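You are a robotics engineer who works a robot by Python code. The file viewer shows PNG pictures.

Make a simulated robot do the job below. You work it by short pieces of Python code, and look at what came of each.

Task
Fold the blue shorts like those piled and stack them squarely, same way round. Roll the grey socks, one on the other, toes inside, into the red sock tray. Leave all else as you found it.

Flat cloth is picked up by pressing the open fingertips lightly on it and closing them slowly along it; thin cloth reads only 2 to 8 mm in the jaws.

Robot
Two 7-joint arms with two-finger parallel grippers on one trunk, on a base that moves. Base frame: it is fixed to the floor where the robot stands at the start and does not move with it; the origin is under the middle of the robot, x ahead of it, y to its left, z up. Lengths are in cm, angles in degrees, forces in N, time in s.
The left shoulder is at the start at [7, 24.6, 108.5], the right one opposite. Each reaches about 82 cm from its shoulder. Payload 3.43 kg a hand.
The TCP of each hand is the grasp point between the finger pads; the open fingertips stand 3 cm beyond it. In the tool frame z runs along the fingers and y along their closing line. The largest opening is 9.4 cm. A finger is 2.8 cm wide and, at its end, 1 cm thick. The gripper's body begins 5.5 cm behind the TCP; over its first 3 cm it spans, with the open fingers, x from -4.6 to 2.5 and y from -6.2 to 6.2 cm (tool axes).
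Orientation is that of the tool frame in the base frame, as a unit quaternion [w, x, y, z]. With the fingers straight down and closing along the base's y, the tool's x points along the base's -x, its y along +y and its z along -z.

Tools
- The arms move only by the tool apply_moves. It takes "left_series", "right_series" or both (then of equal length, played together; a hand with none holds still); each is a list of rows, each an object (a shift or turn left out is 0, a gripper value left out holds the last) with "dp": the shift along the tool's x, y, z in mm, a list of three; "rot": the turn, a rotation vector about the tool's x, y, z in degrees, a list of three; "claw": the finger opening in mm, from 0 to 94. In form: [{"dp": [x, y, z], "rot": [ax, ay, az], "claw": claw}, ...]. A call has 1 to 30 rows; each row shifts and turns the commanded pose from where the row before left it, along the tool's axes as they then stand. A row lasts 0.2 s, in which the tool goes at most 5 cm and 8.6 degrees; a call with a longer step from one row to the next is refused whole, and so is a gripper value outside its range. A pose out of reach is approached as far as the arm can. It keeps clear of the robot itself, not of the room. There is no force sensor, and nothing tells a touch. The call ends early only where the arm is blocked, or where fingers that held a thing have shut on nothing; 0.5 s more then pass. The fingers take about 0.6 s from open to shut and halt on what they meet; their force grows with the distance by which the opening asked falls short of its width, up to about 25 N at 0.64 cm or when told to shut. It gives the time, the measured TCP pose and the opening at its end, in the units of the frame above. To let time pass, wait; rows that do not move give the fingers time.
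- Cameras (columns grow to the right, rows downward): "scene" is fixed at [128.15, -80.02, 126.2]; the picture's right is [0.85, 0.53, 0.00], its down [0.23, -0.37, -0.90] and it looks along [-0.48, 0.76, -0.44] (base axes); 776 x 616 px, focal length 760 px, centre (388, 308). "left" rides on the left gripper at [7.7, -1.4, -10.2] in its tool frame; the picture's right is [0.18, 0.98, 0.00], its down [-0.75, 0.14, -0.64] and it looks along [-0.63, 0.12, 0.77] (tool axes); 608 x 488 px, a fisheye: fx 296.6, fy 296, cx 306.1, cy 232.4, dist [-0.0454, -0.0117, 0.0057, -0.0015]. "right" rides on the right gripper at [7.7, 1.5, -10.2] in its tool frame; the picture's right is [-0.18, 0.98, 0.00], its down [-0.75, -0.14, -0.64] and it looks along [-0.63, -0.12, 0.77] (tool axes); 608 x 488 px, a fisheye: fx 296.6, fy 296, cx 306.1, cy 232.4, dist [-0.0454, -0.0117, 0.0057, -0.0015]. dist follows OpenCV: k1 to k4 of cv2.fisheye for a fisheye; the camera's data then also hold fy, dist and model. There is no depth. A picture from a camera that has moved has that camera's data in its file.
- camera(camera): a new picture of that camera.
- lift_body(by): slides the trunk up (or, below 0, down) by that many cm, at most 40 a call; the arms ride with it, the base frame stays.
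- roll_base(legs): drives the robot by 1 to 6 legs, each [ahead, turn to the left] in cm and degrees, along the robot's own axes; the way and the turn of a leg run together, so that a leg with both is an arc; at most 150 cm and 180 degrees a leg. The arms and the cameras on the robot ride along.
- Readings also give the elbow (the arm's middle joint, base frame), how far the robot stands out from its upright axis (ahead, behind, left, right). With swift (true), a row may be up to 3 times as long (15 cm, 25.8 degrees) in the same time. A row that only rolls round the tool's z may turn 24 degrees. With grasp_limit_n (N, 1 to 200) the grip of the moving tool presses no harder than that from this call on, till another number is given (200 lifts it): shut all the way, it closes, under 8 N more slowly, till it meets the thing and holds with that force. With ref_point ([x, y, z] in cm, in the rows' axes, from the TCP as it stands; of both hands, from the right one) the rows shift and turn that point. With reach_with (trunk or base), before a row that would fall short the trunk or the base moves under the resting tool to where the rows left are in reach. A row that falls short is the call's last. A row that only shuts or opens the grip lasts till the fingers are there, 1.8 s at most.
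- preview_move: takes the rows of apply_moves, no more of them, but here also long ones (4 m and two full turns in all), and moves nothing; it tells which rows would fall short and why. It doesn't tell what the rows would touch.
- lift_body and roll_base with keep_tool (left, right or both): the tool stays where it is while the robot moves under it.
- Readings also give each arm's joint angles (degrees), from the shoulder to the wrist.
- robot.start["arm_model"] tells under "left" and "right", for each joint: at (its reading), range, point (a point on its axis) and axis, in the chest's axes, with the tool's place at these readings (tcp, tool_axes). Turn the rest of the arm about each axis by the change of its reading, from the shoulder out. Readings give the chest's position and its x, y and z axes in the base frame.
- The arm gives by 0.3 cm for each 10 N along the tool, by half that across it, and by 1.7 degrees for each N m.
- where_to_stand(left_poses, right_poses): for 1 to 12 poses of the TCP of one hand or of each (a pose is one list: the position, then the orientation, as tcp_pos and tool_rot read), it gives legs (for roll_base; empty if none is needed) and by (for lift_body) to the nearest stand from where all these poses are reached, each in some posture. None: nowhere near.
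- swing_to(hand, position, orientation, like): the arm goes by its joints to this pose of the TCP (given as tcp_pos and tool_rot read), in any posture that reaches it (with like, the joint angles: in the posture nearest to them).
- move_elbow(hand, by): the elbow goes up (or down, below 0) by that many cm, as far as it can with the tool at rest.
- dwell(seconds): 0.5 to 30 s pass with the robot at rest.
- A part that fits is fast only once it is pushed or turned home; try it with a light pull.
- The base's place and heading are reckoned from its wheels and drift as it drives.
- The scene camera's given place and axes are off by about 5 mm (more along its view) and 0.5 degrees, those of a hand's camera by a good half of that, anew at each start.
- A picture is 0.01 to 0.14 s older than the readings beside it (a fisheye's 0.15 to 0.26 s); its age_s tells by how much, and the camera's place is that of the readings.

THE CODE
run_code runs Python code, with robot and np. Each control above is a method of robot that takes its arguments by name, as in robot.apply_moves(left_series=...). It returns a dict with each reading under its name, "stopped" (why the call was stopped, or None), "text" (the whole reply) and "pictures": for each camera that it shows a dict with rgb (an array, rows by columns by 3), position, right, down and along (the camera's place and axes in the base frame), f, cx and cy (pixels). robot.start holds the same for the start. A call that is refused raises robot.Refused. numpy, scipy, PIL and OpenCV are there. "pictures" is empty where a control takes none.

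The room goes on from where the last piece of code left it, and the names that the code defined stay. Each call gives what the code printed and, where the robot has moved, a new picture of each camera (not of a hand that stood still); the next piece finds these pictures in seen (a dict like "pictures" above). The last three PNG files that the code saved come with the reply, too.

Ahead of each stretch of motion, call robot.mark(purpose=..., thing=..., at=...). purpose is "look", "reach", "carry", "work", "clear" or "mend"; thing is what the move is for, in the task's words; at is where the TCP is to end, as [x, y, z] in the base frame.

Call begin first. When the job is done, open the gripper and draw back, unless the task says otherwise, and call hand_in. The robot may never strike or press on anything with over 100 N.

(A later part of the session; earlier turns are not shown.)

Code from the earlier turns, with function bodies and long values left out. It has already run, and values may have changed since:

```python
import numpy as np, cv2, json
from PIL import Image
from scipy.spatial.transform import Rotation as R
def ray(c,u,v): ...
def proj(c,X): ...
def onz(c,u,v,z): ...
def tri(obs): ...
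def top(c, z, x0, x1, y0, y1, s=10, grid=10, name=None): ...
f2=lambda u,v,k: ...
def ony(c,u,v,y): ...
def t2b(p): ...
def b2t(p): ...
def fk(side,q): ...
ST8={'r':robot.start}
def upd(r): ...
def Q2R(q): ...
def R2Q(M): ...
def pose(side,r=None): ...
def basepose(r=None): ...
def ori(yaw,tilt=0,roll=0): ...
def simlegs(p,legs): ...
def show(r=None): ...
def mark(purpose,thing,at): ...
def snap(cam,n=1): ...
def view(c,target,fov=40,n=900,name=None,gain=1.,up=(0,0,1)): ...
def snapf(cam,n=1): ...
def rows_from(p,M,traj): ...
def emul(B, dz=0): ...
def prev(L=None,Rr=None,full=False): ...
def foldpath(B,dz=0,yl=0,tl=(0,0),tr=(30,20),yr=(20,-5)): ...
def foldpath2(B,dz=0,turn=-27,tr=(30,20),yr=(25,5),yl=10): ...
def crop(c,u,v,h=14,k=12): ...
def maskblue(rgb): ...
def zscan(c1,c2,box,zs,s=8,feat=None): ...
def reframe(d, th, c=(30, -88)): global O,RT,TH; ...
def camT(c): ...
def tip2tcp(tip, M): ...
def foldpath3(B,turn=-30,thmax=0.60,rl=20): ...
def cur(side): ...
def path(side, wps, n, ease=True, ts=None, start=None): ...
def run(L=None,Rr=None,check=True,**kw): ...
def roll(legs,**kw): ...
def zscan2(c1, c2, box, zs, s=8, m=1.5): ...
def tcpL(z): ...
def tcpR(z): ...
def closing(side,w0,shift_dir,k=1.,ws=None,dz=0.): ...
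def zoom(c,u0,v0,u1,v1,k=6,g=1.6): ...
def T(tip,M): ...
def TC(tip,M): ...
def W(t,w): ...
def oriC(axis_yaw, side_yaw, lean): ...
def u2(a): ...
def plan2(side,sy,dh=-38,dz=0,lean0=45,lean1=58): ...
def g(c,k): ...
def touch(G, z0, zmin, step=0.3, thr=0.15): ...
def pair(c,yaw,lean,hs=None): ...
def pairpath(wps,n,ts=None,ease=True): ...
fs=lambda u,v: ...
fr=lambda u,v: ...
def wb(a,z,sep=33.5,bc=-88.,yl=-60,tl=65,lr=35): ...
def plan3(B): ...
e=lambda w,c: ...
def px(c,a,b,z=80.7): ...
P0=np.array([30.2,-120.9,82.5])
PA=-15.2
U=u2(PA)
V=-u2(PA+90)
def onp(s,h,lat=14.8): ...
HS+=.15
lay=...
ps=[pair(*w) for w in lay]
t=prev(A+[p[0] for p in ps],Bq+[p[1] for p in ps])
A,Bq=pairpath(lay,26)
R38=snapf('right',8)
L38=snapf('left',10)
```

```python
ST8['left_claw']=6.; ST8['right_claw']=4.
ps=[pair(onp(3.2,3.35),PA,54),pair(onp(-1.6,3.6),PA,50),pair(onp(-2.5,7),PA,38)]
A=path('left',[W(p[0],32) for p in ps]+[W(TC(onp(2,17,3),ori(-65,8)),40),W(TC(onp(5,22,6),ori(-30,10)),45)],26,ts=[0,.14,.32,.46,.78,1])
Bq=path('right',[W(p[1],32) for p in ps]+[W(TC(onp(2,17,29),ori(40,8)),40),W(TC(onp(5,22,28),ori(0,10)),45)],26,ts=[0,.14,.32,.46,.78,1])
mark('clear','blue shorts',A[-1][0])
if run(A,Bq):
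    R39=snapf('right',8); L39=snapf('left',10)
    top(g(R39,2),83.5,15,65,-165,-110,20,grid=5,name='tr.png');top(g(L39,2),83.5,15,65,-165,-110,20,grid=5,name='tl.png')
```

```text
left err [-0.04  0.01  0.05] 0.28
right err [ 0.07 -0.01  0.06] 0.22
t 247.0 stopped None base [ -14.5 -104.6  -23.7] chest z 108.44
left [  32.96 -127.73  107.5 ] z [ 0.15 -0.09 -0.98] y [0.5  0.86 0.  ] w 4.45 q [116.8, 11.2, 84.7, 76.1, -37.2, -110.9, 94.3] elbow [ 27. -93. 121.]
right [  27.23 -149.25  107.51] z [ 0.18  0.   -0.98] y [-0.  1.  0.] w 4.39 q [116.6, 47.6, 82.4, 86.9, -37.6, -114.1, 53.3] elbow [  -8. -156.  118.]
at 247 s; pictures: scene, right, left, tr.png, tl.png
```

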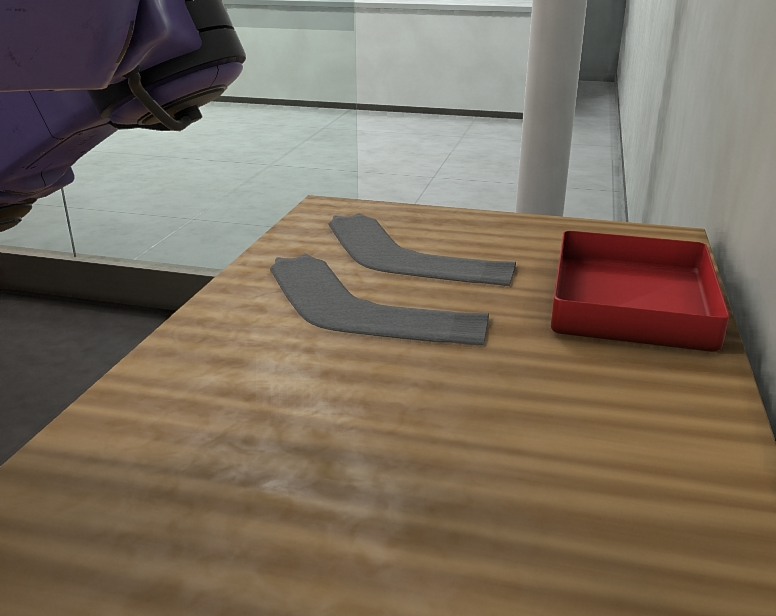

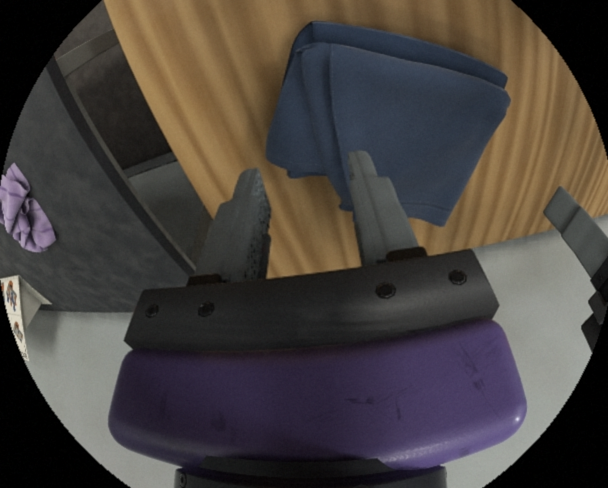

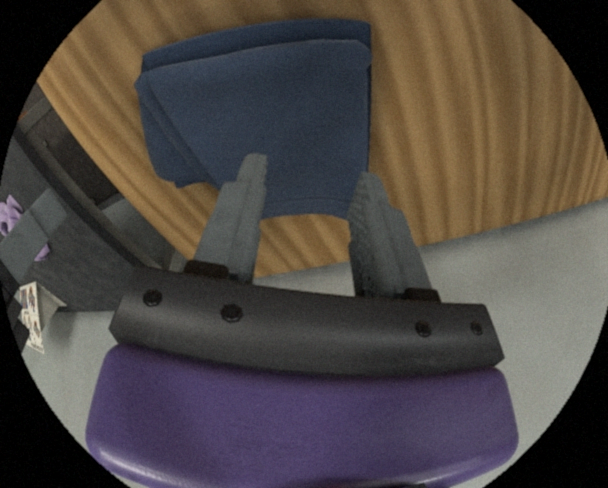

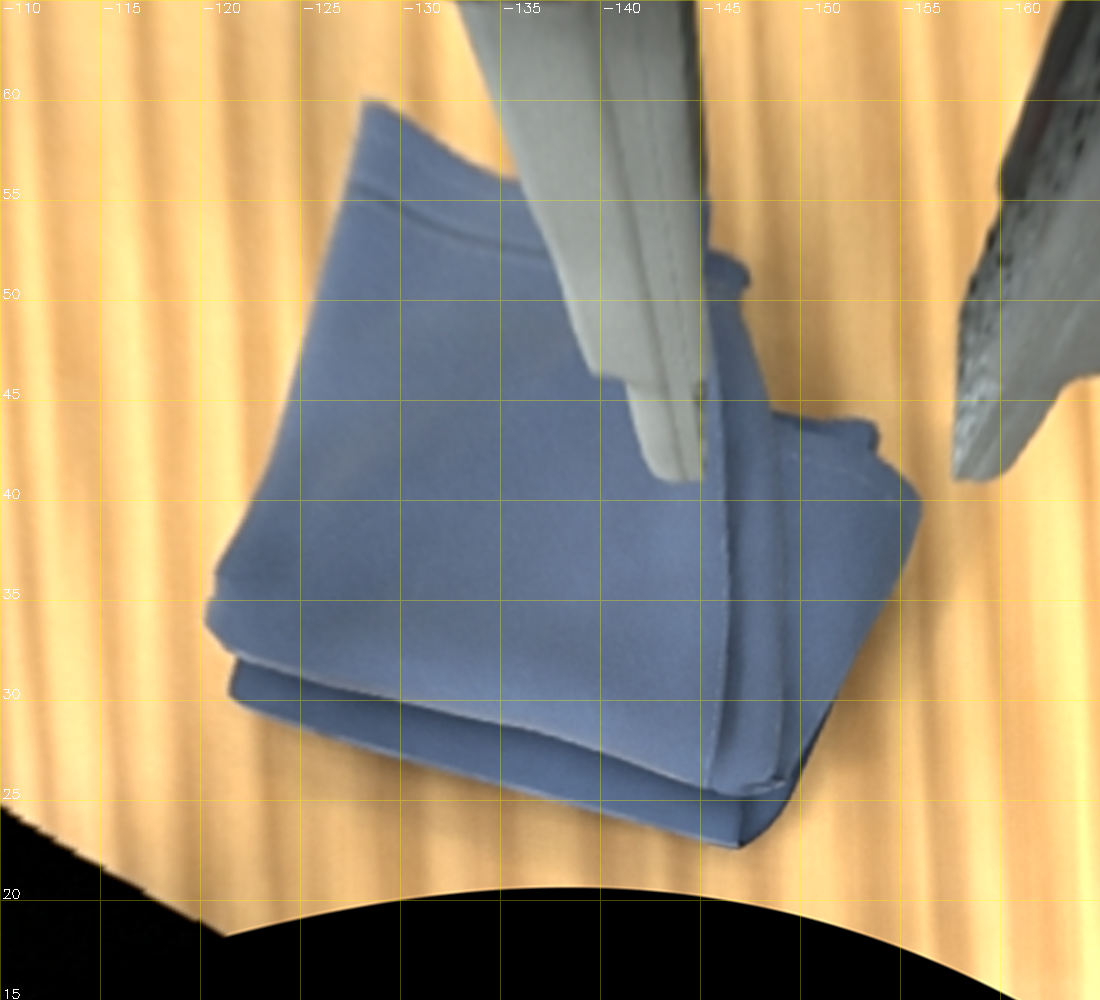

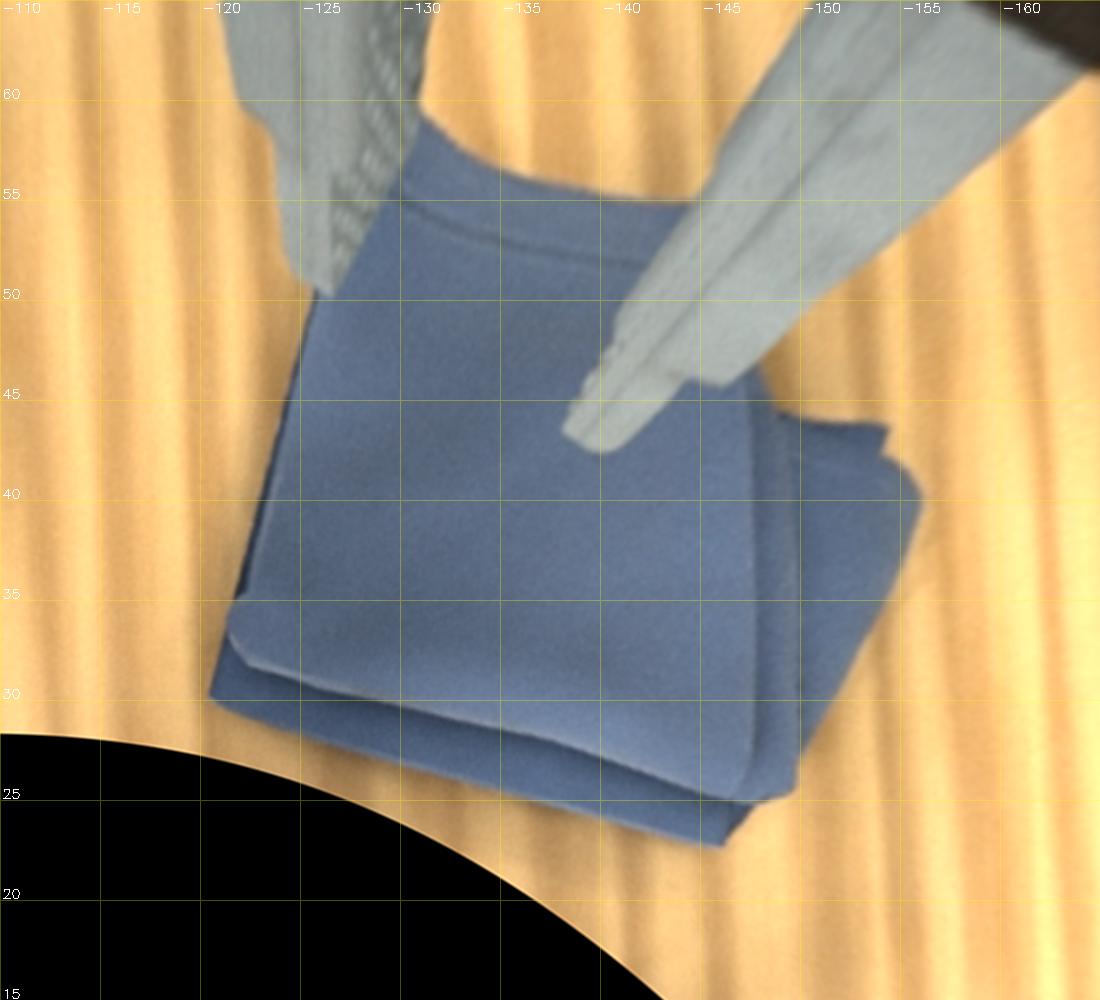

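```python
def sl(X): d=np.array(X)-P0; return np.round([d@U,d@V,X[2]],2)
def t2(pR,pL,z=83.5,cR=None,cL=None):
    X,e=tri([px(cR or R39,*pR,z),px(cL or L39,*pL,z)]); return X,sl(X),e[0]
for nm,pR,pL in [('my near L',(33.8,-120.3),(33.2,-121.3)),('my near L2',(32.3,-121.8),(31.7,-122.4)),('my top half near R',(25.6,-145.4),(25.1,-146.7)),('my near R',(25.9,-149.2),(25.5,-149.7)),
   ('pile near L',(30.1,-121.4),(30.1,-120.5)),('pile near R',(22.6,-147.0),(22.7,-146.2)),('hem',(40,-156),(40.2,-156.1)),('hem2',(43.8,-153.8),(43.7,-154.4))]:
    print(nm,*t2(pR,pL))
for z in (84,85,86): print(z,'waist L',sl(onz(*px(R39,60,-128.3,83.5),z)),'waist mid',sl(onz(*px(L39,55.4,-139,83.5),z)),'low waist R',sl(onz(*px(R39,52,-147.2,83.5),z)))
print(R39['position'],L39['position'])
view(g(R39,2.6),onp(12,1,15),62,1300,'v.png'); view(g(L39,2.6),onp(12,1,15),62,1300,'v2.png');
```

```text
my near L [  32.97 -121.46   84.88] [ 2.82 -0.19 84.88] 0.15
my near L2 [  31.7 -122.5   84.4] [ 1.87  1.15 84.4 ] 0.2
my top half near R [  25.12 -145.52   85.24] [ 1.55 25.09 85.24] 0.07
my near R [  25.59 -149.15   84.26] [ 2.96 28.47 84.26] 0.12
pile near L [  30.45 -120.39   82.26] [ 0.11 -0.56 82.26] 0.12
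pile near R [  22.71 -146.97   82.36] [-0.39 27.12 82.36] 0.06
hem [  40.16 -156.08   83.41] [18.84 31.34 83.41] 0.09
hem2 [  43.27 -153.71   84.2 ] [21.22 28.24 84.2 ] 0.04
84 waist L [30.15 -0.2  84.  ] waist mid [28.55 10.77 84.  ] low waist R [27.43 19.82 84.  ]
85 waist L [29.06  0.71 85.  ] waist mid [27.51 10.58 85.  ] low waist R [26.42 20.11 85.  ]
86 waist L [27.97  1.63 86.  ] waist mid [26.46 10.4  86.  ] low waist R [25.42 20.4  86.  ]
[  17.86520127 -147.7860497   116.16      ] [  24.1134769  -124.27474281  116.2       ]
at 247 s; pictures: v.png, v2.png
```

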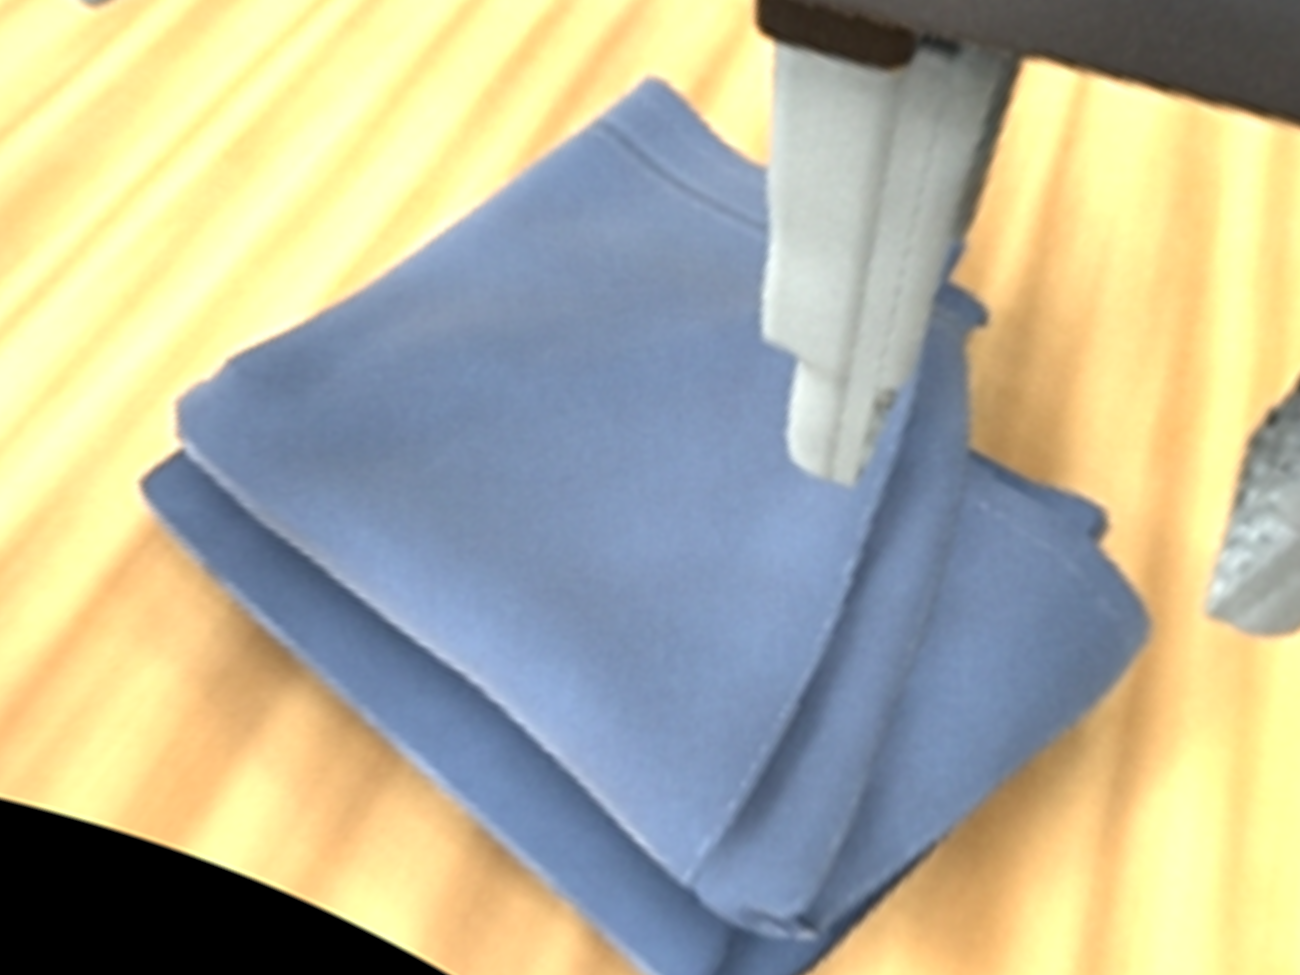

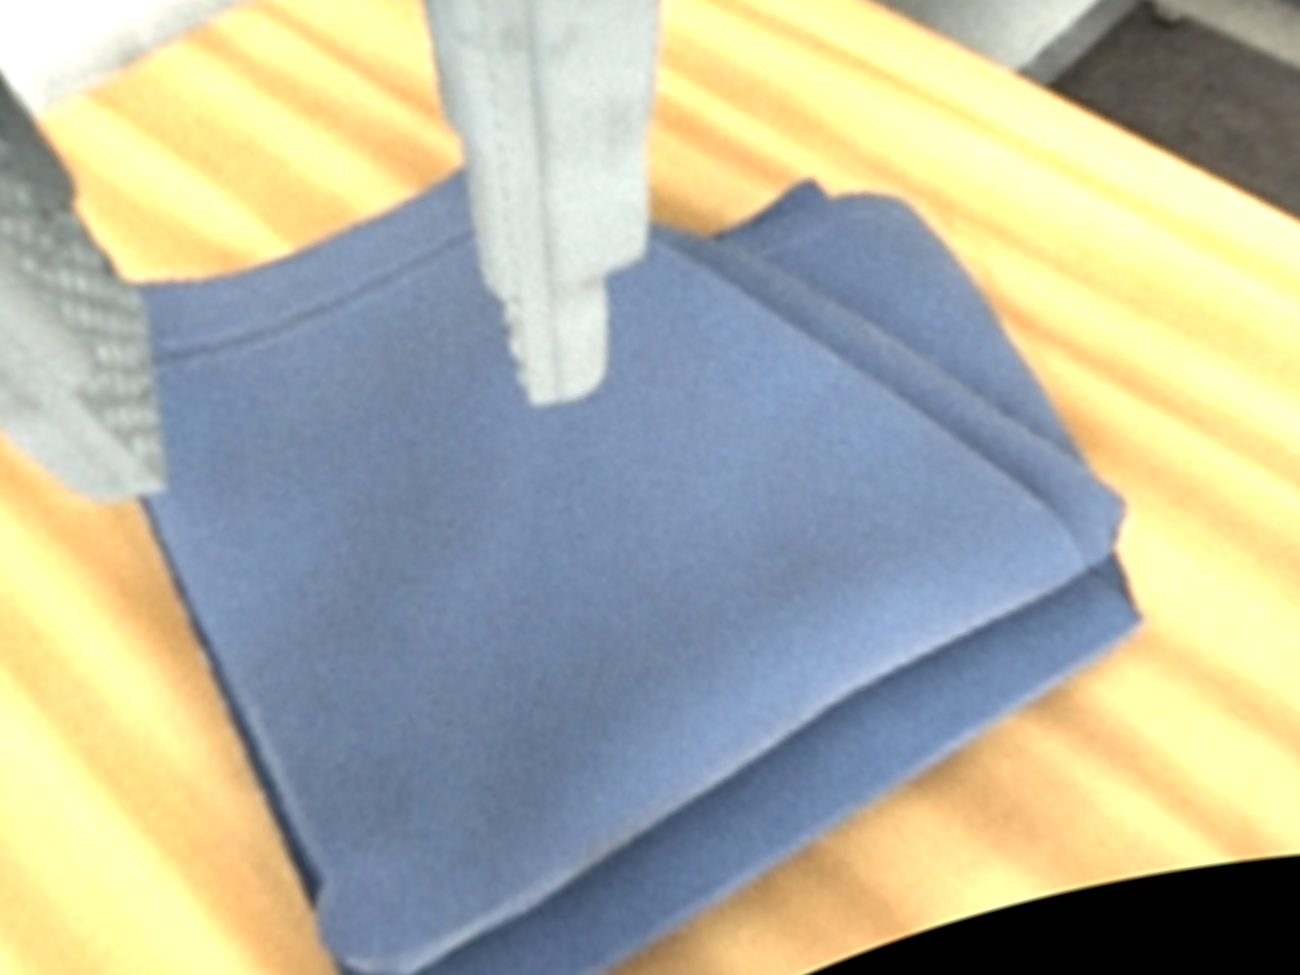

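```python
cs=snap('scene',4); cl=snap('left',4); cr=snap('right',4)
Image.fromarray(cs['rgb']).resize((1164,924),Image.LANCZOS).save('s.png')
Image.fromarray(np.hstack([g(cl,1.3)['rgb'] if isinstance(g(cl,1.3),dict) else g(cl,1.3),g(cr,1.3)['rgb'] if isinstance(g(cr,1.3),dict) else g(cr,1.3)])).save('h.png')
```

```text
at 247 s; pictures: s.png, h.png
```

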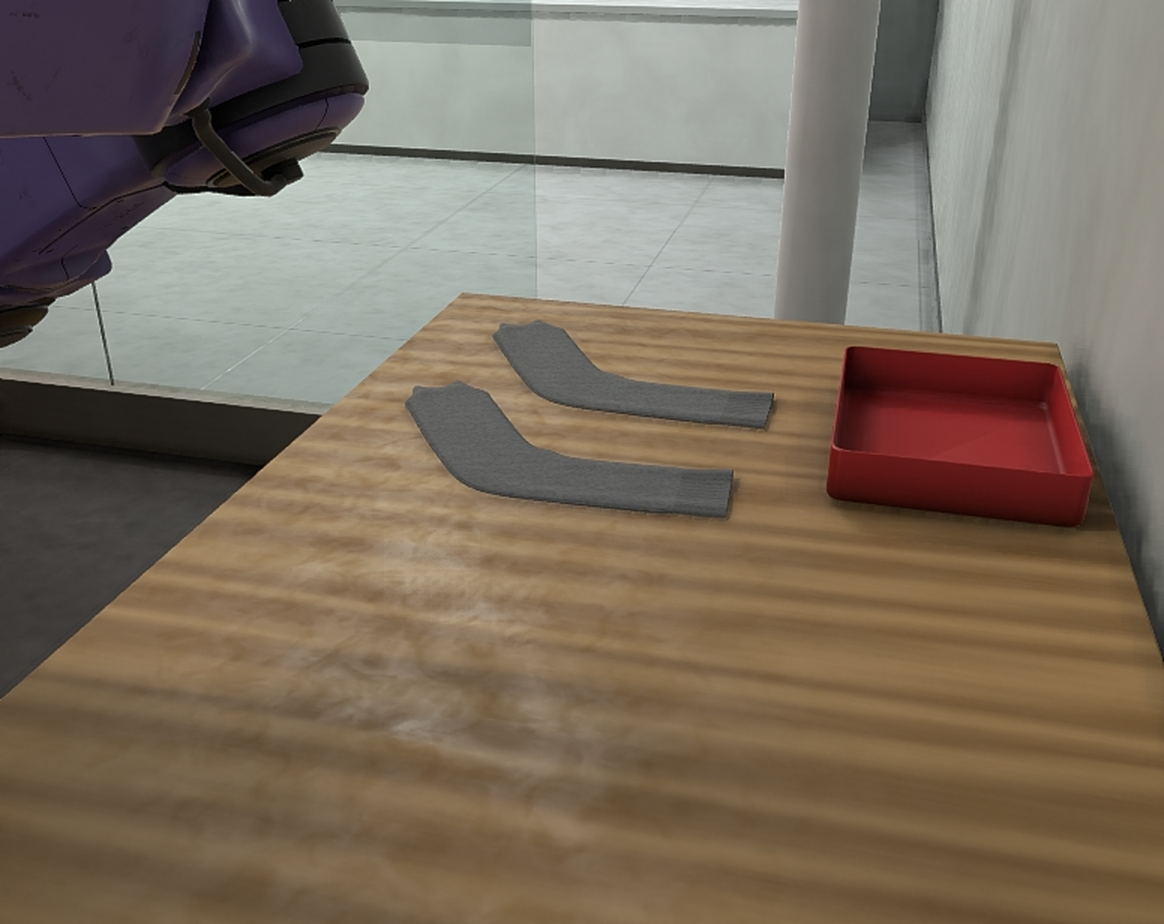

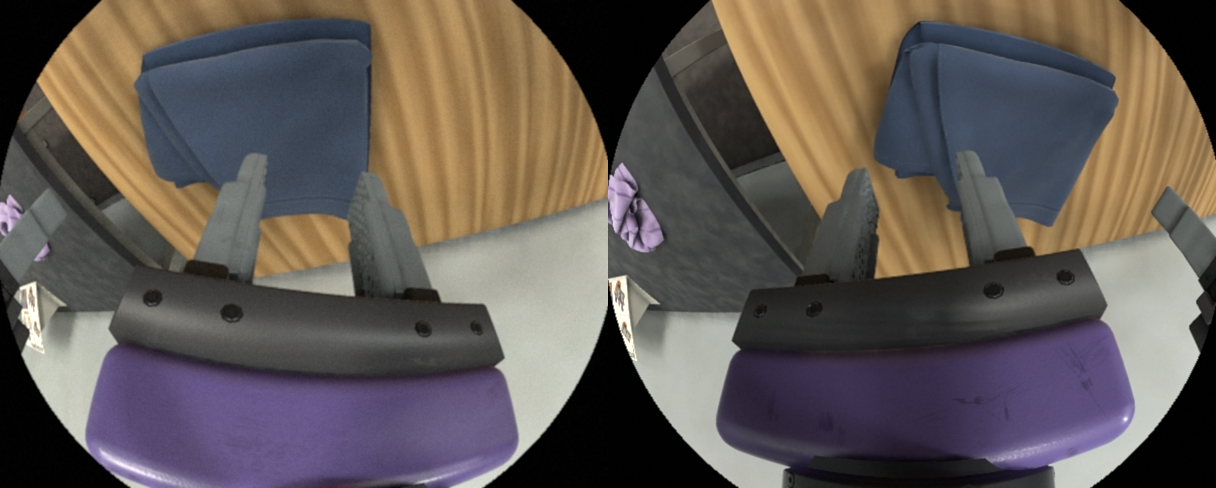

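```python
am=robot.start['arm_model']
for s in ('left','right'):
    print(s, am[s] if not isinstance(am[s],dict) else {k:v for k,v in am[s].items()})
cs=snap('scene',12)
im=top(cs,80.7,-2,75,-62,2,13,5,'t.png')
Image.fromarray(zoom(cs,255,195,535,360,4,1.5)).save('z.png')
for uv in [(0,287),(172,310),(0,252),(215,276)]:
    print(uv,onz(cs,*uv,0).round(1))
print(cs['position'])
```

```text
left {'at': [169.46, -15.97, -14.12, 113.9, 40.2, -71.46, -2.04], 'range': [[-66.0, 170.0], [-23.0, 147.0], [-147.0, 147.0], [2.0, 144.0], [-164.0, 164.0], [-164.0, 164.0], [-172.0, 172.0]], 'point': [[6.98, 17.72, 0.01], [6.98, 24.64, 0.01], [8.51, 22.25, 8.22], [14.94, 17.37, 27.04], [25.26, 20.4, 24.28], [43.72, 27.81, 13.26], [43.74, 27.82, 7.76]], 'axis': [[0.0, -1.0, 0.0001], [-0.9831, 0.0, 0.1828], [-0.1758, 0.275, -0.9452], [-0.191, 0.9324, 0.3068], [-0.8117, -0.3258, 0.4848], [0.0289, -0.8671, 0.4974], [-0.0032, -0.0034, 1.0]], 'slides': [False, False, False, False, False, False, False], 'tcp': [43.78, 27.87, -5.74], 'tool_axes': [[-1.0, 0.0005, -0.0032], [0.0005, 1.0, 0.0034], [0.0032, 0.0034, -1.0]]}
right {'at': [150.59, 42.12, 57.46, 129.08, -21.38, -91.51, 96.07], 'range': [[-66.0, 170.0], [-23.0, 147.0], [-147.0, 147.0], [2.0, 144.0], [-164.0, 164.0], [-164.0, 164.0], [-172.0, 172.0]], 'point': [[6.98, -17.7, 0.01], [6.98, -24.62, 0.01], [10.14, -30.44, 5.62], [19.74, -42.18, 19.4], [25.71, -32.83, 18.85], [33.67, -12.18, 13.62], [33.68, -12.18, 8.12]], 'axis': [[0.0, -1.0, 0.0001], [0.8712, -0.0001, -0.4909], [0.3641, -0.6707, 0.6463], [-0.5573, 0.3991, 0.7281], [0.3497, 0.9082, -0.2301], [0.862, 0.0925, -0.4984], [0.0021, -0.0004, -1.0]], 'slides': [False, False, False, False, False, False, False], 'tcp': [33.71, -12.19, -5.38], 'tool_axes': [[-1.0, -0.0013, -0.0021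], [-0.0013, 1.0, -0.0004], [0.0021, -0.0004, -1.0]]}
(0, 287) [-167.9   92.     0. ]
(172, 310) [-91.1  90.7   0. ]
(0, 252) [-193.9  123.8   -0. ]
(215, 276) [-89.7 123.7  -0. ]
[  51.88185124 -135.91157571  126.2       ]
at 247 s; pictures: t.png, z.png
```

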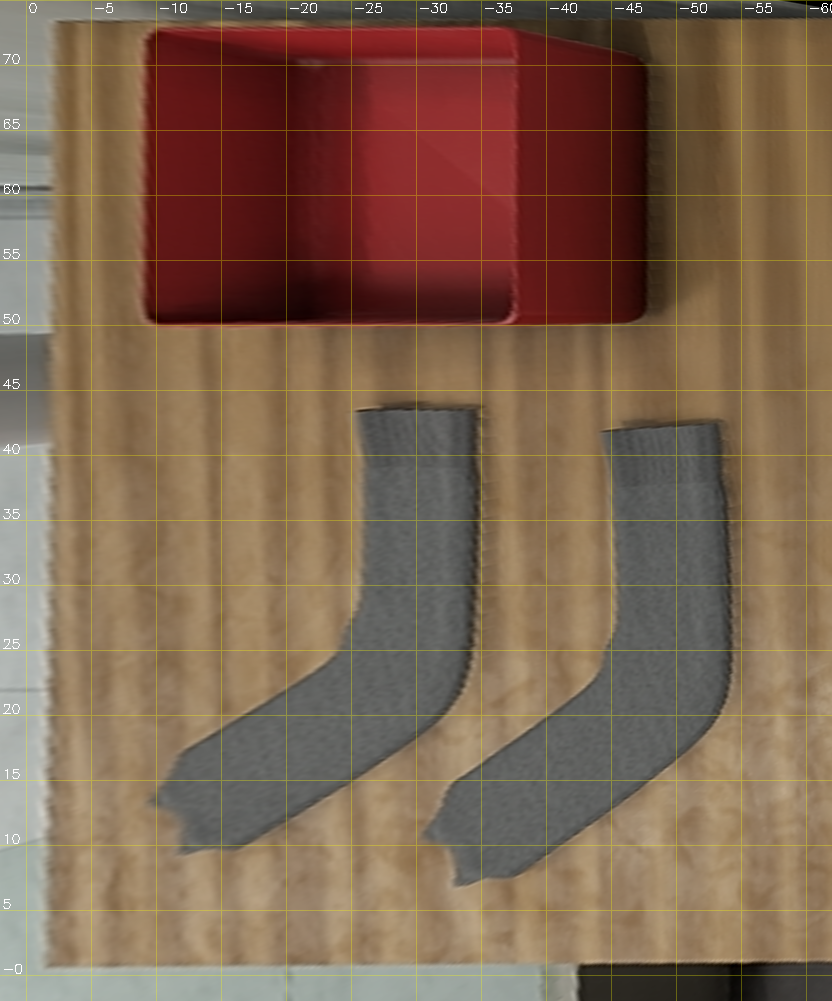

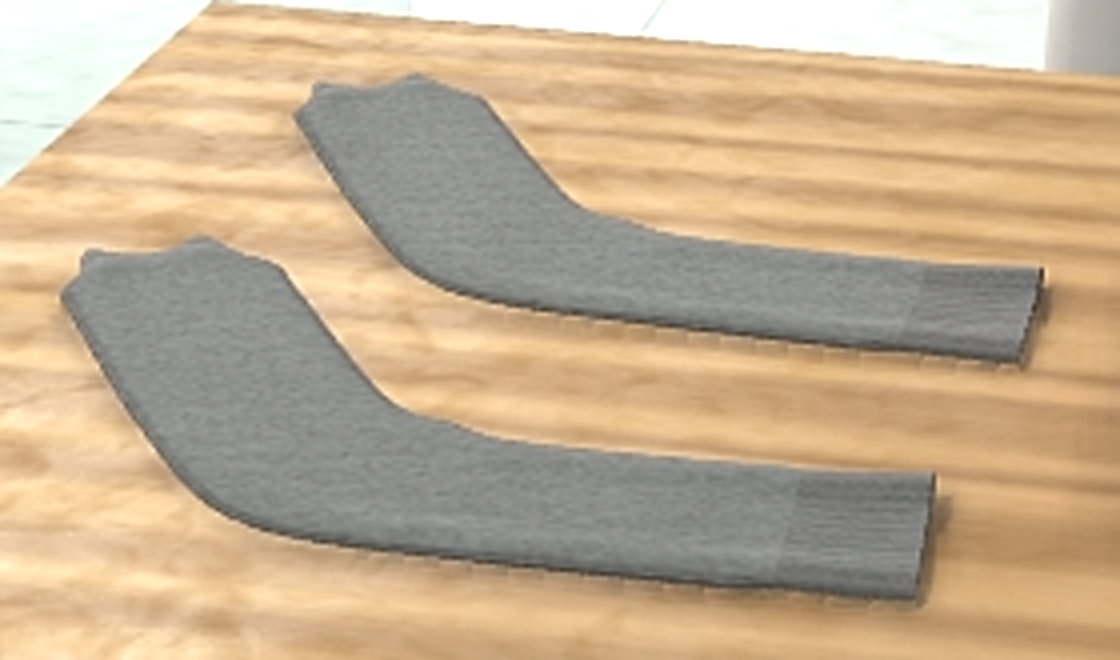

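```python
from scipy.optimize import least_squares
def fk(side,q):
    m=am[side]; p=np.array(m['tcp'],float); Mx=np.array(m['tool_axes'],float).T
    pts=[np.array(x,float) for x in m['point']]
    el=pts[3].copy(); wr=pts[5].copy()
    for i in range(6,-1,-1):
        Ri=R.from_rotvec(np.array(m['axis'][i])/np.linalg.norm(m['axis'][i])*np.radians(q[i]-m['at'][i])).as_matrix()
        p=Ri@(p-pts[i])+pts[i]; Mx=Ri@Mx
        if i<3: el=Ri@(el-pts[i])+pts[i]
        if i<5: wr=Ri@(wr-pts[i])+pts[i]
    return p,Mx,el,wr
r=ST8['r']; print(r['chest position'],r['chest axes'],r['trunk travel left (down, up)'],r['stands out'])
def tochest(B,zc,p,M):
    Rz=R.from_euler('z',B[2],degrees=True).as_matrix()
    return Rz.T@(np.array(p)-[B[0],B[1],zc]),Rz.T@M
for s in('left','right'):
    print(s,r[s+'_joint angles'],fk(s,r[s+'_joint angles'])[0].round(2),tochest(basepose(),r['chest position'][2],*pose(s))[0].round(2))
def ik(side,B,zc,p,M,q0):
    pc,Mc=tochest(B,zc,p,M); lo,hi=np.array(am[side]['range']).T
    def f(q):
        a,N,_,_=fk(side,q)
        return np.r_[a-pc,np.degrees(R.from_matrix(Mc.T@N).as_rotvec())*.3,.002*(q-q0),.02*np.maximum(0,lo+12-q),.02*np.maximum(0,q-hi+12)]
    s=least_squares(f,np.clip(q0,lo+.1,hi-.1),bounds=(lo,hi),max_nfev=60)
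    return s.x,np.linalg.norm(s.fun[:6]),fk(side,s.x)[2]
Bs=(-18,-47,33)
PL=[TC([11.3,-35,80.3],ori(34)),TC([12,-22,90],ori(33)),TC([13.3,-14,81],ori(32)),TC([18,-22,83],oriC(-58,90,-55)),TC([16,-18,81],oriC(-58,90,50)),TC([23,-30,84],oriC(-50,90,-55))]
PR=[TC([38.5,-49,80.3],ori(0)),TC([40,-30,81],ori(0)),TC([16,-18,81],oriC(-58,90,45)),TC([23,-30,84],oriC(-50,90,-55)),TC([22,-30,81],oriC(0,90,45)),TC([32,-30,84],oriC(0,90,-50)),TC([59,-36,84],ori(90,0)),TC([59,-36,84],ori(30,15))]
for s,Ps in(('left',PL),('right',PR)):
    q=np.array(r[s+'_joint angles'],float)
    for p,M,_ in Ps:
        q,e,el=ik(s,Bs,108.5,p,M,q); print(s,p.round(0),q.round(0),round(e,2),el.round(0))
```

```text
[57.5, -70.23, 108.44] [[0.9927, -0.1204, -0.0001], [0.1204, 0.9927, 0.0001], [0.0001, -0.0001, 1.0]] [-66.5, 17.5] [60.0, 27.0, 34.0, 51.0]
left [116.8, 11.2, 84.7, 76.1, -37.2, -110.9, 94.3] [52.66 -1.91 -0.89] [52.79 -2.02 -0.94]
right [116.6, 47.6, 82.4, 86.9, -37.6, -114.1, 53.3] [ 56.18 -23.89  -0.92] [ 56.21 -24.02  -0.93]
left [ 11. -35.  83.] [101.   7.  72. 113. -62. -84. 129.] 0.0 [36. 26.  5.]
left [ 12. -22.  93.] [110.  31.  77. 117. -47. -97. 112.] 0.0 [32. 37.  8.]
left [ 13. -14.  84.] [ 98.  39.  72. 112. -62. -90.  97.] 0.0 [31. 41.  3.]
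left [ 19. -24.  85.] [  98.  -22.   56.   62.  -14. -154.  139.] 0.02 [33. 12.  2.]
left [ 15. -16.  83.] [ 66.  58.  95. 112. -53. -52.  47.] 0.0 [23. 48. -7.]
left [ 25. -32.  86.] [  89.  -23.   74.   53.  -17. -164.  154.] 5.13 [32. 11. -1.]
right [ 38. -49.  83.] [102.  70.  66. 111. -63. -92. 100.] 0.0 [ 19. -51.   1.]
right [ 40. -30.  84.] [ 96.  33.  72.  80. -55. -91. 105.] 0.0 [ 33. -38.   2.]
right [ 15. -16.  83.] [  82.  -23.   77.   50.  -27. -164.  147.] 1.18 [ 32. -11.  -4.]
right [ 25. -32.  86.] [ 35.  53. 135. 110. -50. -78.  50.] 0.01 [ 20. -47. -14.]
right [ 20. -30.  83.] [  82.   19.   75.  121.  -79. -146.  102.] 0.0 [ 35. -31.  -5.]
right [ 34. -30.  86.] [  70.   22.  113.   49.   -6. -152.   40.] 0.0 [ 34. -33.  -9.]
right [ 59. -36.  87.] [  87.   13.  100.   12.  -68. -104.  -26.] 0.98 [ 36. -28.  -1.]
right [ 58. -36.  87.] [ 87.   9.  99.   2. -69. -95.  25.] 2.72 [ 36. -26.  -1.]
at 247 s; pictures: none, as the robot has not moved
```

```python
PL=[TC([11.3,-35,80.3],ori(34)),TC([13.3,-14,81],ori(32)),TC([18,-22,83],oriC(-58,90,-55)),TC([16,-18,81],oriC(-58,90,50)),TC([23,-30,84],oriC(-50,90,-55))]
PR=[TC([38.5,-49,80.3],ori(0)),TC([40,-30,81],ori(0)),TC([22,-30,81],oriC(0,90,45)),TC([32,-30,84],oriC(0,90,-50)),TC([58,-37,84],oriC(10,90,15))]
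for Bs,zc in [((-16,-58,50),108.5),((-16,-58,50),116),((-15,-62,45),112),((-15,-62,55),112),((-14,-64,40),112)]:
    print(Bs,zc)
    for s,Ps in(('left',PL),('right',PR)):
        q=np.array(r[s+'_joint angles'],float)
        for p,M,_ in Ps:
            q,e,el=ik(s,Bs,zc,p,M,q); print('  ',s,p.round(0),q.round(0),round(e,2),el.round(0))
```

```text
(-16, -58, 50) 108.5
   left [ 11. -35.  83.] [ 97.   9.  75. 107. -61. -88. 107.] 0.0 [36. 26.  3.]
   left [ 13. -14.  84.] [ 93.  24.  78.  87. -58. -95.  73.] 0.0 [35. 34.  1.]
   left [ 19. -24.  85.] [  85.  -23.   70.   52.  -40. -164.  127.] 0.5 [32. 11. -3.]
   left [ 15. -16.  83.] [  46.   24.  135.   80.  -55. -102.   51.] 0.0 [ 28.  34. -18.]
   left [ 25. -32.  86.] [  81.  -23.   84.   57.  -44. -164.  136.] 6.58 [32. 11. -4.]
   right [ 38. -49.  83.] [103.  82.  66. 118. -65. -95. 115.] 0.0 [ 14. -53.   0.]
   right [ 40. -30.  84.] [ 96.  44.  72.  83. -56. -92. 115.] 0.0 [ 30. -43.   2.]
   right [ 20. -30.  83.] [ 103.   12.   59.  111.  -70. -121.  102.] 0.0 [ 35. -28.   5.]
   right [ 34. -30.  86.] [  73.   38.  103.   58.  -10. -128.   28.] 0.0 [ 31. -40.  -7.]
   right [ 57. -37.  87.] [ 80.  53. 101.  70. -79. -98.  -3.] 0.0 [ 26. -46.  -3.]
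(-16, -58, 50) 116
   left [ 11. -35.  83.] [ 88.   7.  70. 102. -73. -83. 105.] 0.0 [36. 25. -2.]
   left [ 13. -14.  84.] [ 85.  21.  75.  82. -67. -87.  69.] 0.0 [35. 33. -3.]
   left [ 19. -24.  85.] [  64.  -23.   85.   44.  -72. -164.  121.] 0.95 [ 30.  11. -11.]
   left [ 15. -16.  83.] [ 41.  20. 135.  71. -61. -98.  40.] 0.0 [ 27.  33. -20.]
   left [ 25. -32.  86.] [  65.  -23.   90.   54.  -69. -162.  130.] 7.0 [ 30.  11. -11.]
   right [ 38. -49.  83.] [ 94.  78.  62. 114. -76. -80. 110.] 0.0 [ 16. -52.  -1.]
   right [ 40. -30.  84.] [ 89.  41.  70.  79. -63. -82. 111.] 0.0 [ 31. -41.  -1.]
   right [ 20. -30.  83.] [  95.    7.   53.  104.  -80. -114.  101.] 0.0 [ 36. -26.   1.]
   right [ 34. -30.  86.] [  66.   32.  105.   49.  -18. -124.   18.] 0.0 [ 31. -38. -10.]
   right [ 57. -37.  87.] [ 72.  51. 100.  67. -86. -88.  -6.] 0.0 [ 27. -45.  -6.]
(-15, -62, 45) 112
   left [ 11. -35.  83.] [ 93.  21.  71. 111. -69. -86. 105.] 0.0 [35. 32.  1.]
   left [ 13. -14.  84.] [ 90.  34.  76.  88. -63. -91.  68.] 0.0 [33. 38. -1.]
   left [ 19. -24.  85.] [  87.  -14.   62.   58.  -47. -148.  118.] 0.01 [34. 15. -3.]
   left [ 15. -16.  83.] [ 55.  40. 115.  77. -41. -86.  34.] 0.0 [ 27.  41. -13.]
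   left [ 25. -32.  86.] [  79.  -23.   77.   45.  -44. -164.  133.] 3.11 [32. 11. -6.]
   right [ 38. -49.  83.] [ 99.  63.  64. 109. -68. -85. 115.] 0.0 [ 23. -49.   1.]
   right [ 40. -30.  84.] [ 91.  25.  72.  65. -56. -89. 110.] 0.0 [ 34. -34.  -1.]
   right [ 20. -30.  83.] [  98.   -2.   58.   94.  -75. -114.   92.] 0.0 [ 36. -21.   2.]
   right [ 34. -30.  86.] [  73.    9.  109.   22.  -16. -138.   23.] 0.01 [ 35. -27.  -7.]
   right [ 57. -37.  87.] [ 79.  35.  98.  54. -83. -93.  -7.] 0.0 [ 32. -39.  -4.]
(-15, -62, 55) 112
   left [ 11. -35.  83.] [ 92.   8.  73. 102. -66. -87.  98.] 0.0 [36. 26. -0.]
   left [ 13. -14.  84.] [ 87.  17.  79.  74. -61. -93.  62.] 0.0 [35. 30. -2.]
   left [ 19. -24.  85.] [  68.  -23.   87.   46.  -74. -164.  114.] 0.99 [31. 11. -9.]
   left [ 15. -16.  83.] [  49.   14.  135.   61.  -56. -107.   41.] 0.0 [ 30.  30. -17.]
   left [ 25. -32.  86.] [  70.  -23.   90.   56.  -66. -163.  127.] 6.95 [31. 11. -9.]
   right [ 38. -49.  83.] [ 99.  82.  64. 118. -71. -88. 117.] 0.0 [ 14. -53.  -0.]
   right [ 40. -30.  84.] [ 93.  44.  71.  80. -59. -88. 116.] 0.0 [ 30. -43.   0.]
   right [ 20. -30.  83.] [  98.   10.   57.  104.  -73. -119.  102.] 0.0 [ 36. -27.   3.]
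   right [ 34. -30.  86.] [  74.   38.   94.   54.  -10. -119.   19.] 0.01 [ 31. -40.  -7.]
   right [ 57. -37.  87.] [ 82.  56.  90.  71. -79. -90.  -1.] 0.0 [ 25. -47.  -2.]
(-14, -64, 40) 112
   left [ 11. -35.  83.] [ 94.  32.  70. 118. -71. -86. 105.] 0.0 [33. 37.  1.]
   left [ 13. -14.  84.] [ 91.  45.  75.  94. -64. -90.  67.] 0.0 [29. 43. -0.]
   left [ 19. -24.  85.] [ 100.  -10.   45.   70.  -42. -126.  109.] 0.0 [35. 18.  3.]
   left [ 15. -16.  83.] [ 72.  53.  88.  81. -24. -73.  20.] 0.0 [26. 46. -6.]
   left [ 25. -32.  86.] [  83.  -23.   64.   39.  -28. -164.  133.] 0.26 [32. 11. -5.]
   right [ 38. -49.  83.] [ 98.  50.  65. 102. -65. -83. 115.] 0.0 [ 28. -45.   2.]
   right [ 40. -30.  84.] [ 89.  10.  73.  50. -53. -91. 106.] 0.0 [ 36. -27.  -2.]
   right [ 20. -30.  83.] [  94.  -11.   60.   83.  -76. -114.   86.] 0.0 [ 35. -16.   1.]
   right [ 34. -30.  86.] [  78.   -3.   89.   11.   -4. -130.   13.] 1.83 [ 35. -20.  -6.]
   right [ 57. -37.  87.] [ 91.  17.  68.  38. -61. -81. -15.] 0.0 [ 35. -30.  -1.]
at 247 s; pictures: none, as the robot has not moved
```

```python
def clear(p,legs):
    p=np.array(p,float); m=-99; out=[]
    for d,t in legs:
        for i in range(20):
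            p=simlegs(p,[(d/20,t/20)]); h=np.radians(p[2])
            c=max(p[0]+x*np.cos(h)-y*np.sin(h) for x in(-4,-25) for y in(-9,9)); m=max(m,c)
        out.append((p.round(1),round(m,1)))
    return out
B0=basepose()
def mk(x): return [(-10,58),(x[0],x[1]),(x[2],0),(16,-x[3])]
s=least_squares(lambda x:np.r_[simlegs(B0,mk(x))-[-15.5,-61,35],.05*(x[0]-5)],[5,50,30,50]); legs=mk(s.x); print(np.round(legs,1)); 
for o in clear(B0,legs): print(o)
def mk(x): return [(x[0],x[1]),(x[2],x[3]),(20,-40)]
s=least_squares(lambda x:np.r_[simlegs(B0,mk(x))-[-15.5,-61,35],.05*(x[3])],[-10,100,30,0]); legs2=mk(s.x); print(np.round(legs2,1)); 
for o in clear(B0,legs2): print(o)
Bs=(-15.5,-61,35)
for s,Ps in(('left',PL),('right',PR[:2])):
    q=np.array(r[s+'_joint angles'],float)
    for p,M,_ in Ps:
        q,e,el=ik(s,Bs,108.5,p,M,q); print('  ',s,p.round(0),q.round(0),round(e,2),el.round(0))
```

```text
[[-10.   58. ]
 [  5.   57. ]
 [ 26.5   0. ]
 [ 16.  -56.2]]
(array([ -24.1, -105.5,   34.3]), np.float64(-15.5))
(array([ -21.9, -101.2,   91.2]), np.float64(-12.4))
(array([-22.4, -74.7,  91.2]), np.float64(-12.4))
(array([-15.5, -61. ,  35. ]), np.float64(-12.4))
[[-28.3  98.8]
 [ 39.7  -0. ]
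 [ 20.  -40. ]]
(array([ -37. , -115.4,   75. ]), np.float64(-16.7))
(array([-26.7, -77.1,  75. ]), np.float64(-16.7))
(array([-15.5, -61. ,  35. ]), np.float64(-13.6))
   left [ 11. -35.  83.] [ 99.  33.  71. 122. -65. -88. 113.] 0.0 [33. 38.  3.]
   left [ 13. -14.  84.] [ 96.  51.  74. 102. -61. -93.  75.] 0.0 [27. 45.  1.]
   left [ 19. -24.  85.] [ 107.   -8.   45.   75.  -32. -128.  113.] 0.0 [35. 18.  6.]
   left [ 15. -16.  83.] [ 83.  61.  77.  93. -23. -65.  22.] 0.0 [23. 49. -3.]
   left [ 25. -32.  86.] [  94.  -23.   52.   45.  -12. -159.  133.] 0.09 [33. 11. -0.]
   right [ 38. -49.  83.] [102.  47.  65. 100. -59. -87. 111.] 0.0 [ 28. -44.   3.]
   right [ 40. -30.  84.] [ 92.   7.  73.  48. -49. -95. 103.] 0.0 [ 36. -25.   0.]
at 247 s; pictures: none, as the robot has not moved
```

```python
mark('reach','grey socks',[29,-32,107.5])
roll([(-10,59),(5,57.5),(26.5,0),(16,-57)])
cs=snap('scene',4); cl=snap('left',4); cr=snap('right',4)
Image.fromarray(np.hstack([cl['rgb'],cr['rgb']])).save('h.png')
a=top(cl,80.9,-2,75,-62,2,10,5); b=top(cr,80.9,-2,75,-62,2,10,5)
Image.fromarray(np.hstack([a,b])).save('t.png')
```

```text
t 256.7 stopped None base [-14.  -61.5  32.7] chest z 108.38
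left [ 31.52 -34.57 107.54] z [ 0.16  0.08 -0.98] y [-0.45  0.9  -0.  ] w 4.45 q [117.2, 11.0, 84.2, 75.8, -36.8, -110.7, 94.0] elbow [ -1. -21. 121.]
right [ 46.32 -51.19 107.46] z [ 0.1   0.15 -0.98] y [-0.83  0.55  0.  ] w 4.39 q [116.2, 47.6, 83.0, 87.0, -37.8, -114.6, 54.1] elbow [ 32. -84. 118.]
at 257 s; pictures: scene, right, left, h.png, t.png
```

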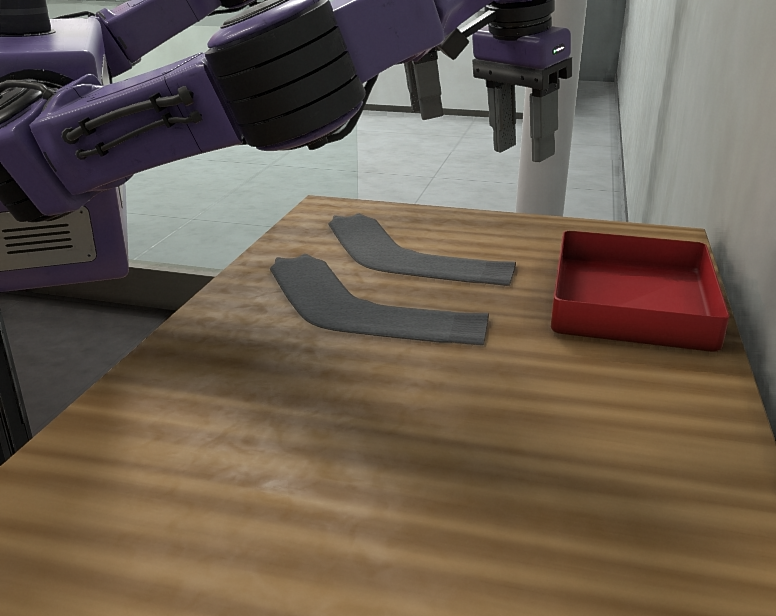

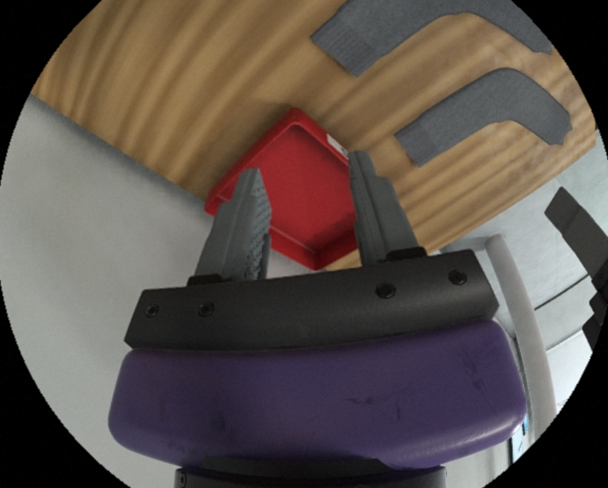

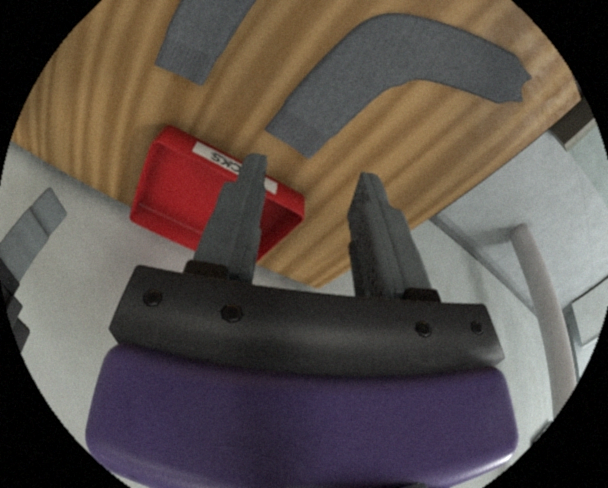

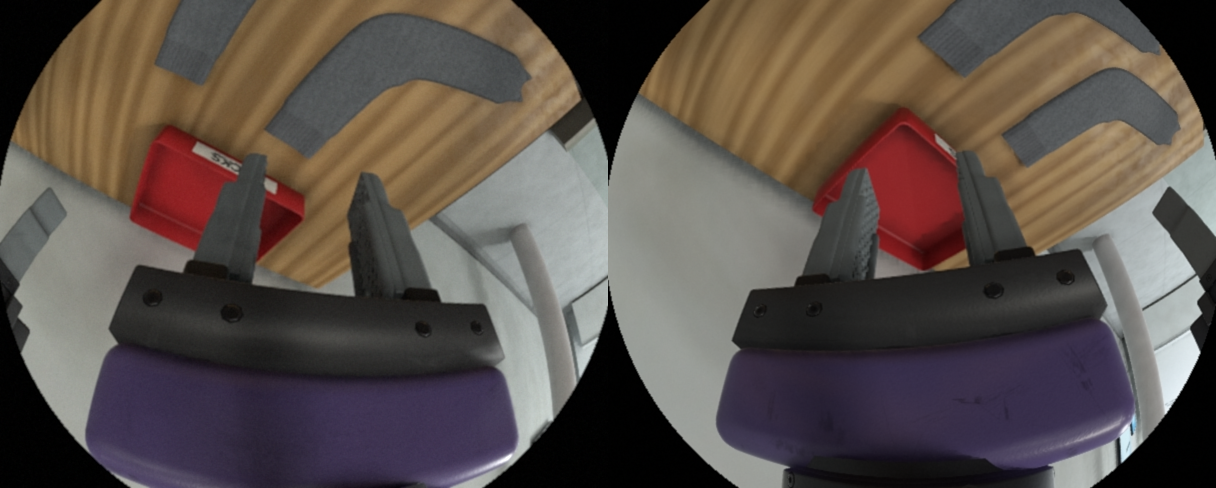

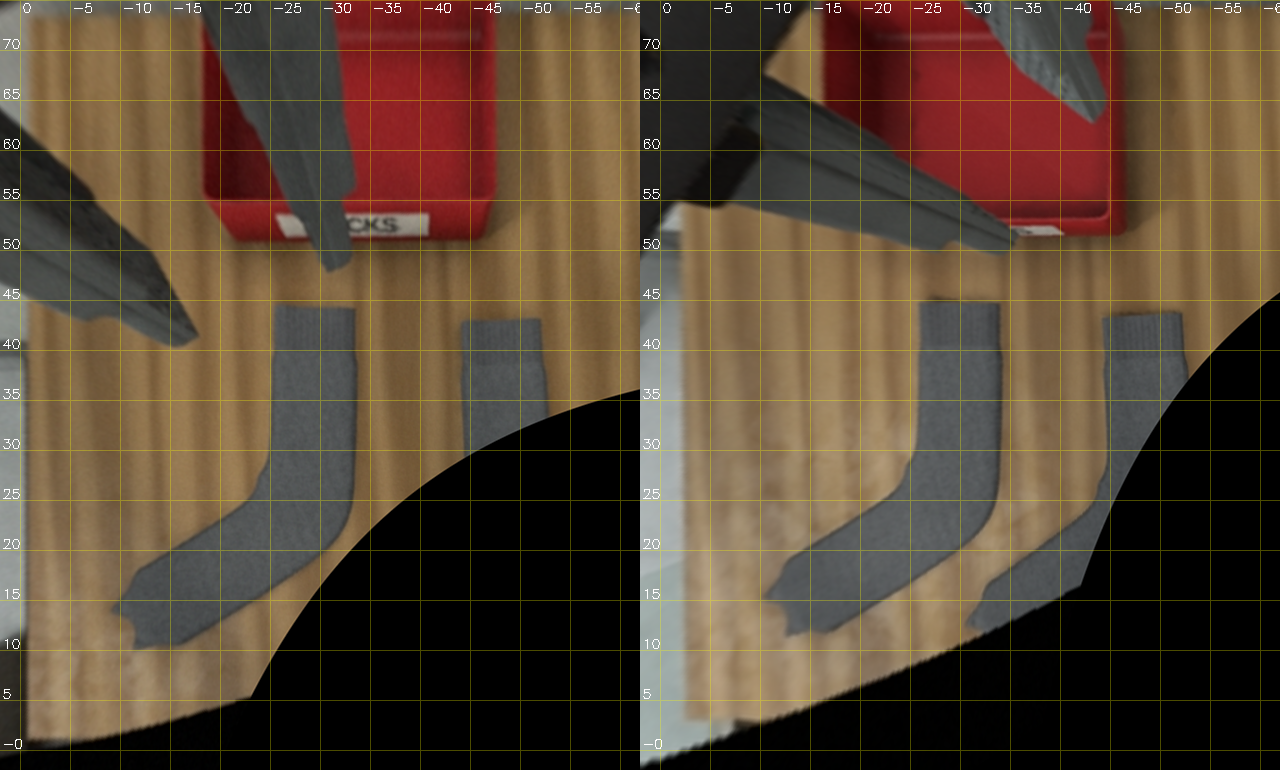

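```python
cs=snap('scene',10); cl=snap('left',10); cr=snap('right',10)
ims=[top(g(c,1.5) if isinstance(g(c,1.5),dict) else dict(c,rgb=g(c,1.5)),80.9,3,53,-57,-5,12,5) for c in (cs,cl,cr)]
Image.fromarray(np.hstack(ims)).save('t.png')
Image.fromarray(np.hstack([zoom(cl,140,0,340,170,4,1.7),zoom(cr,290,0,490,170,4,1.7)])).save('z.png')
```

```text
at 257 s; pictures: t.png, z.png
```

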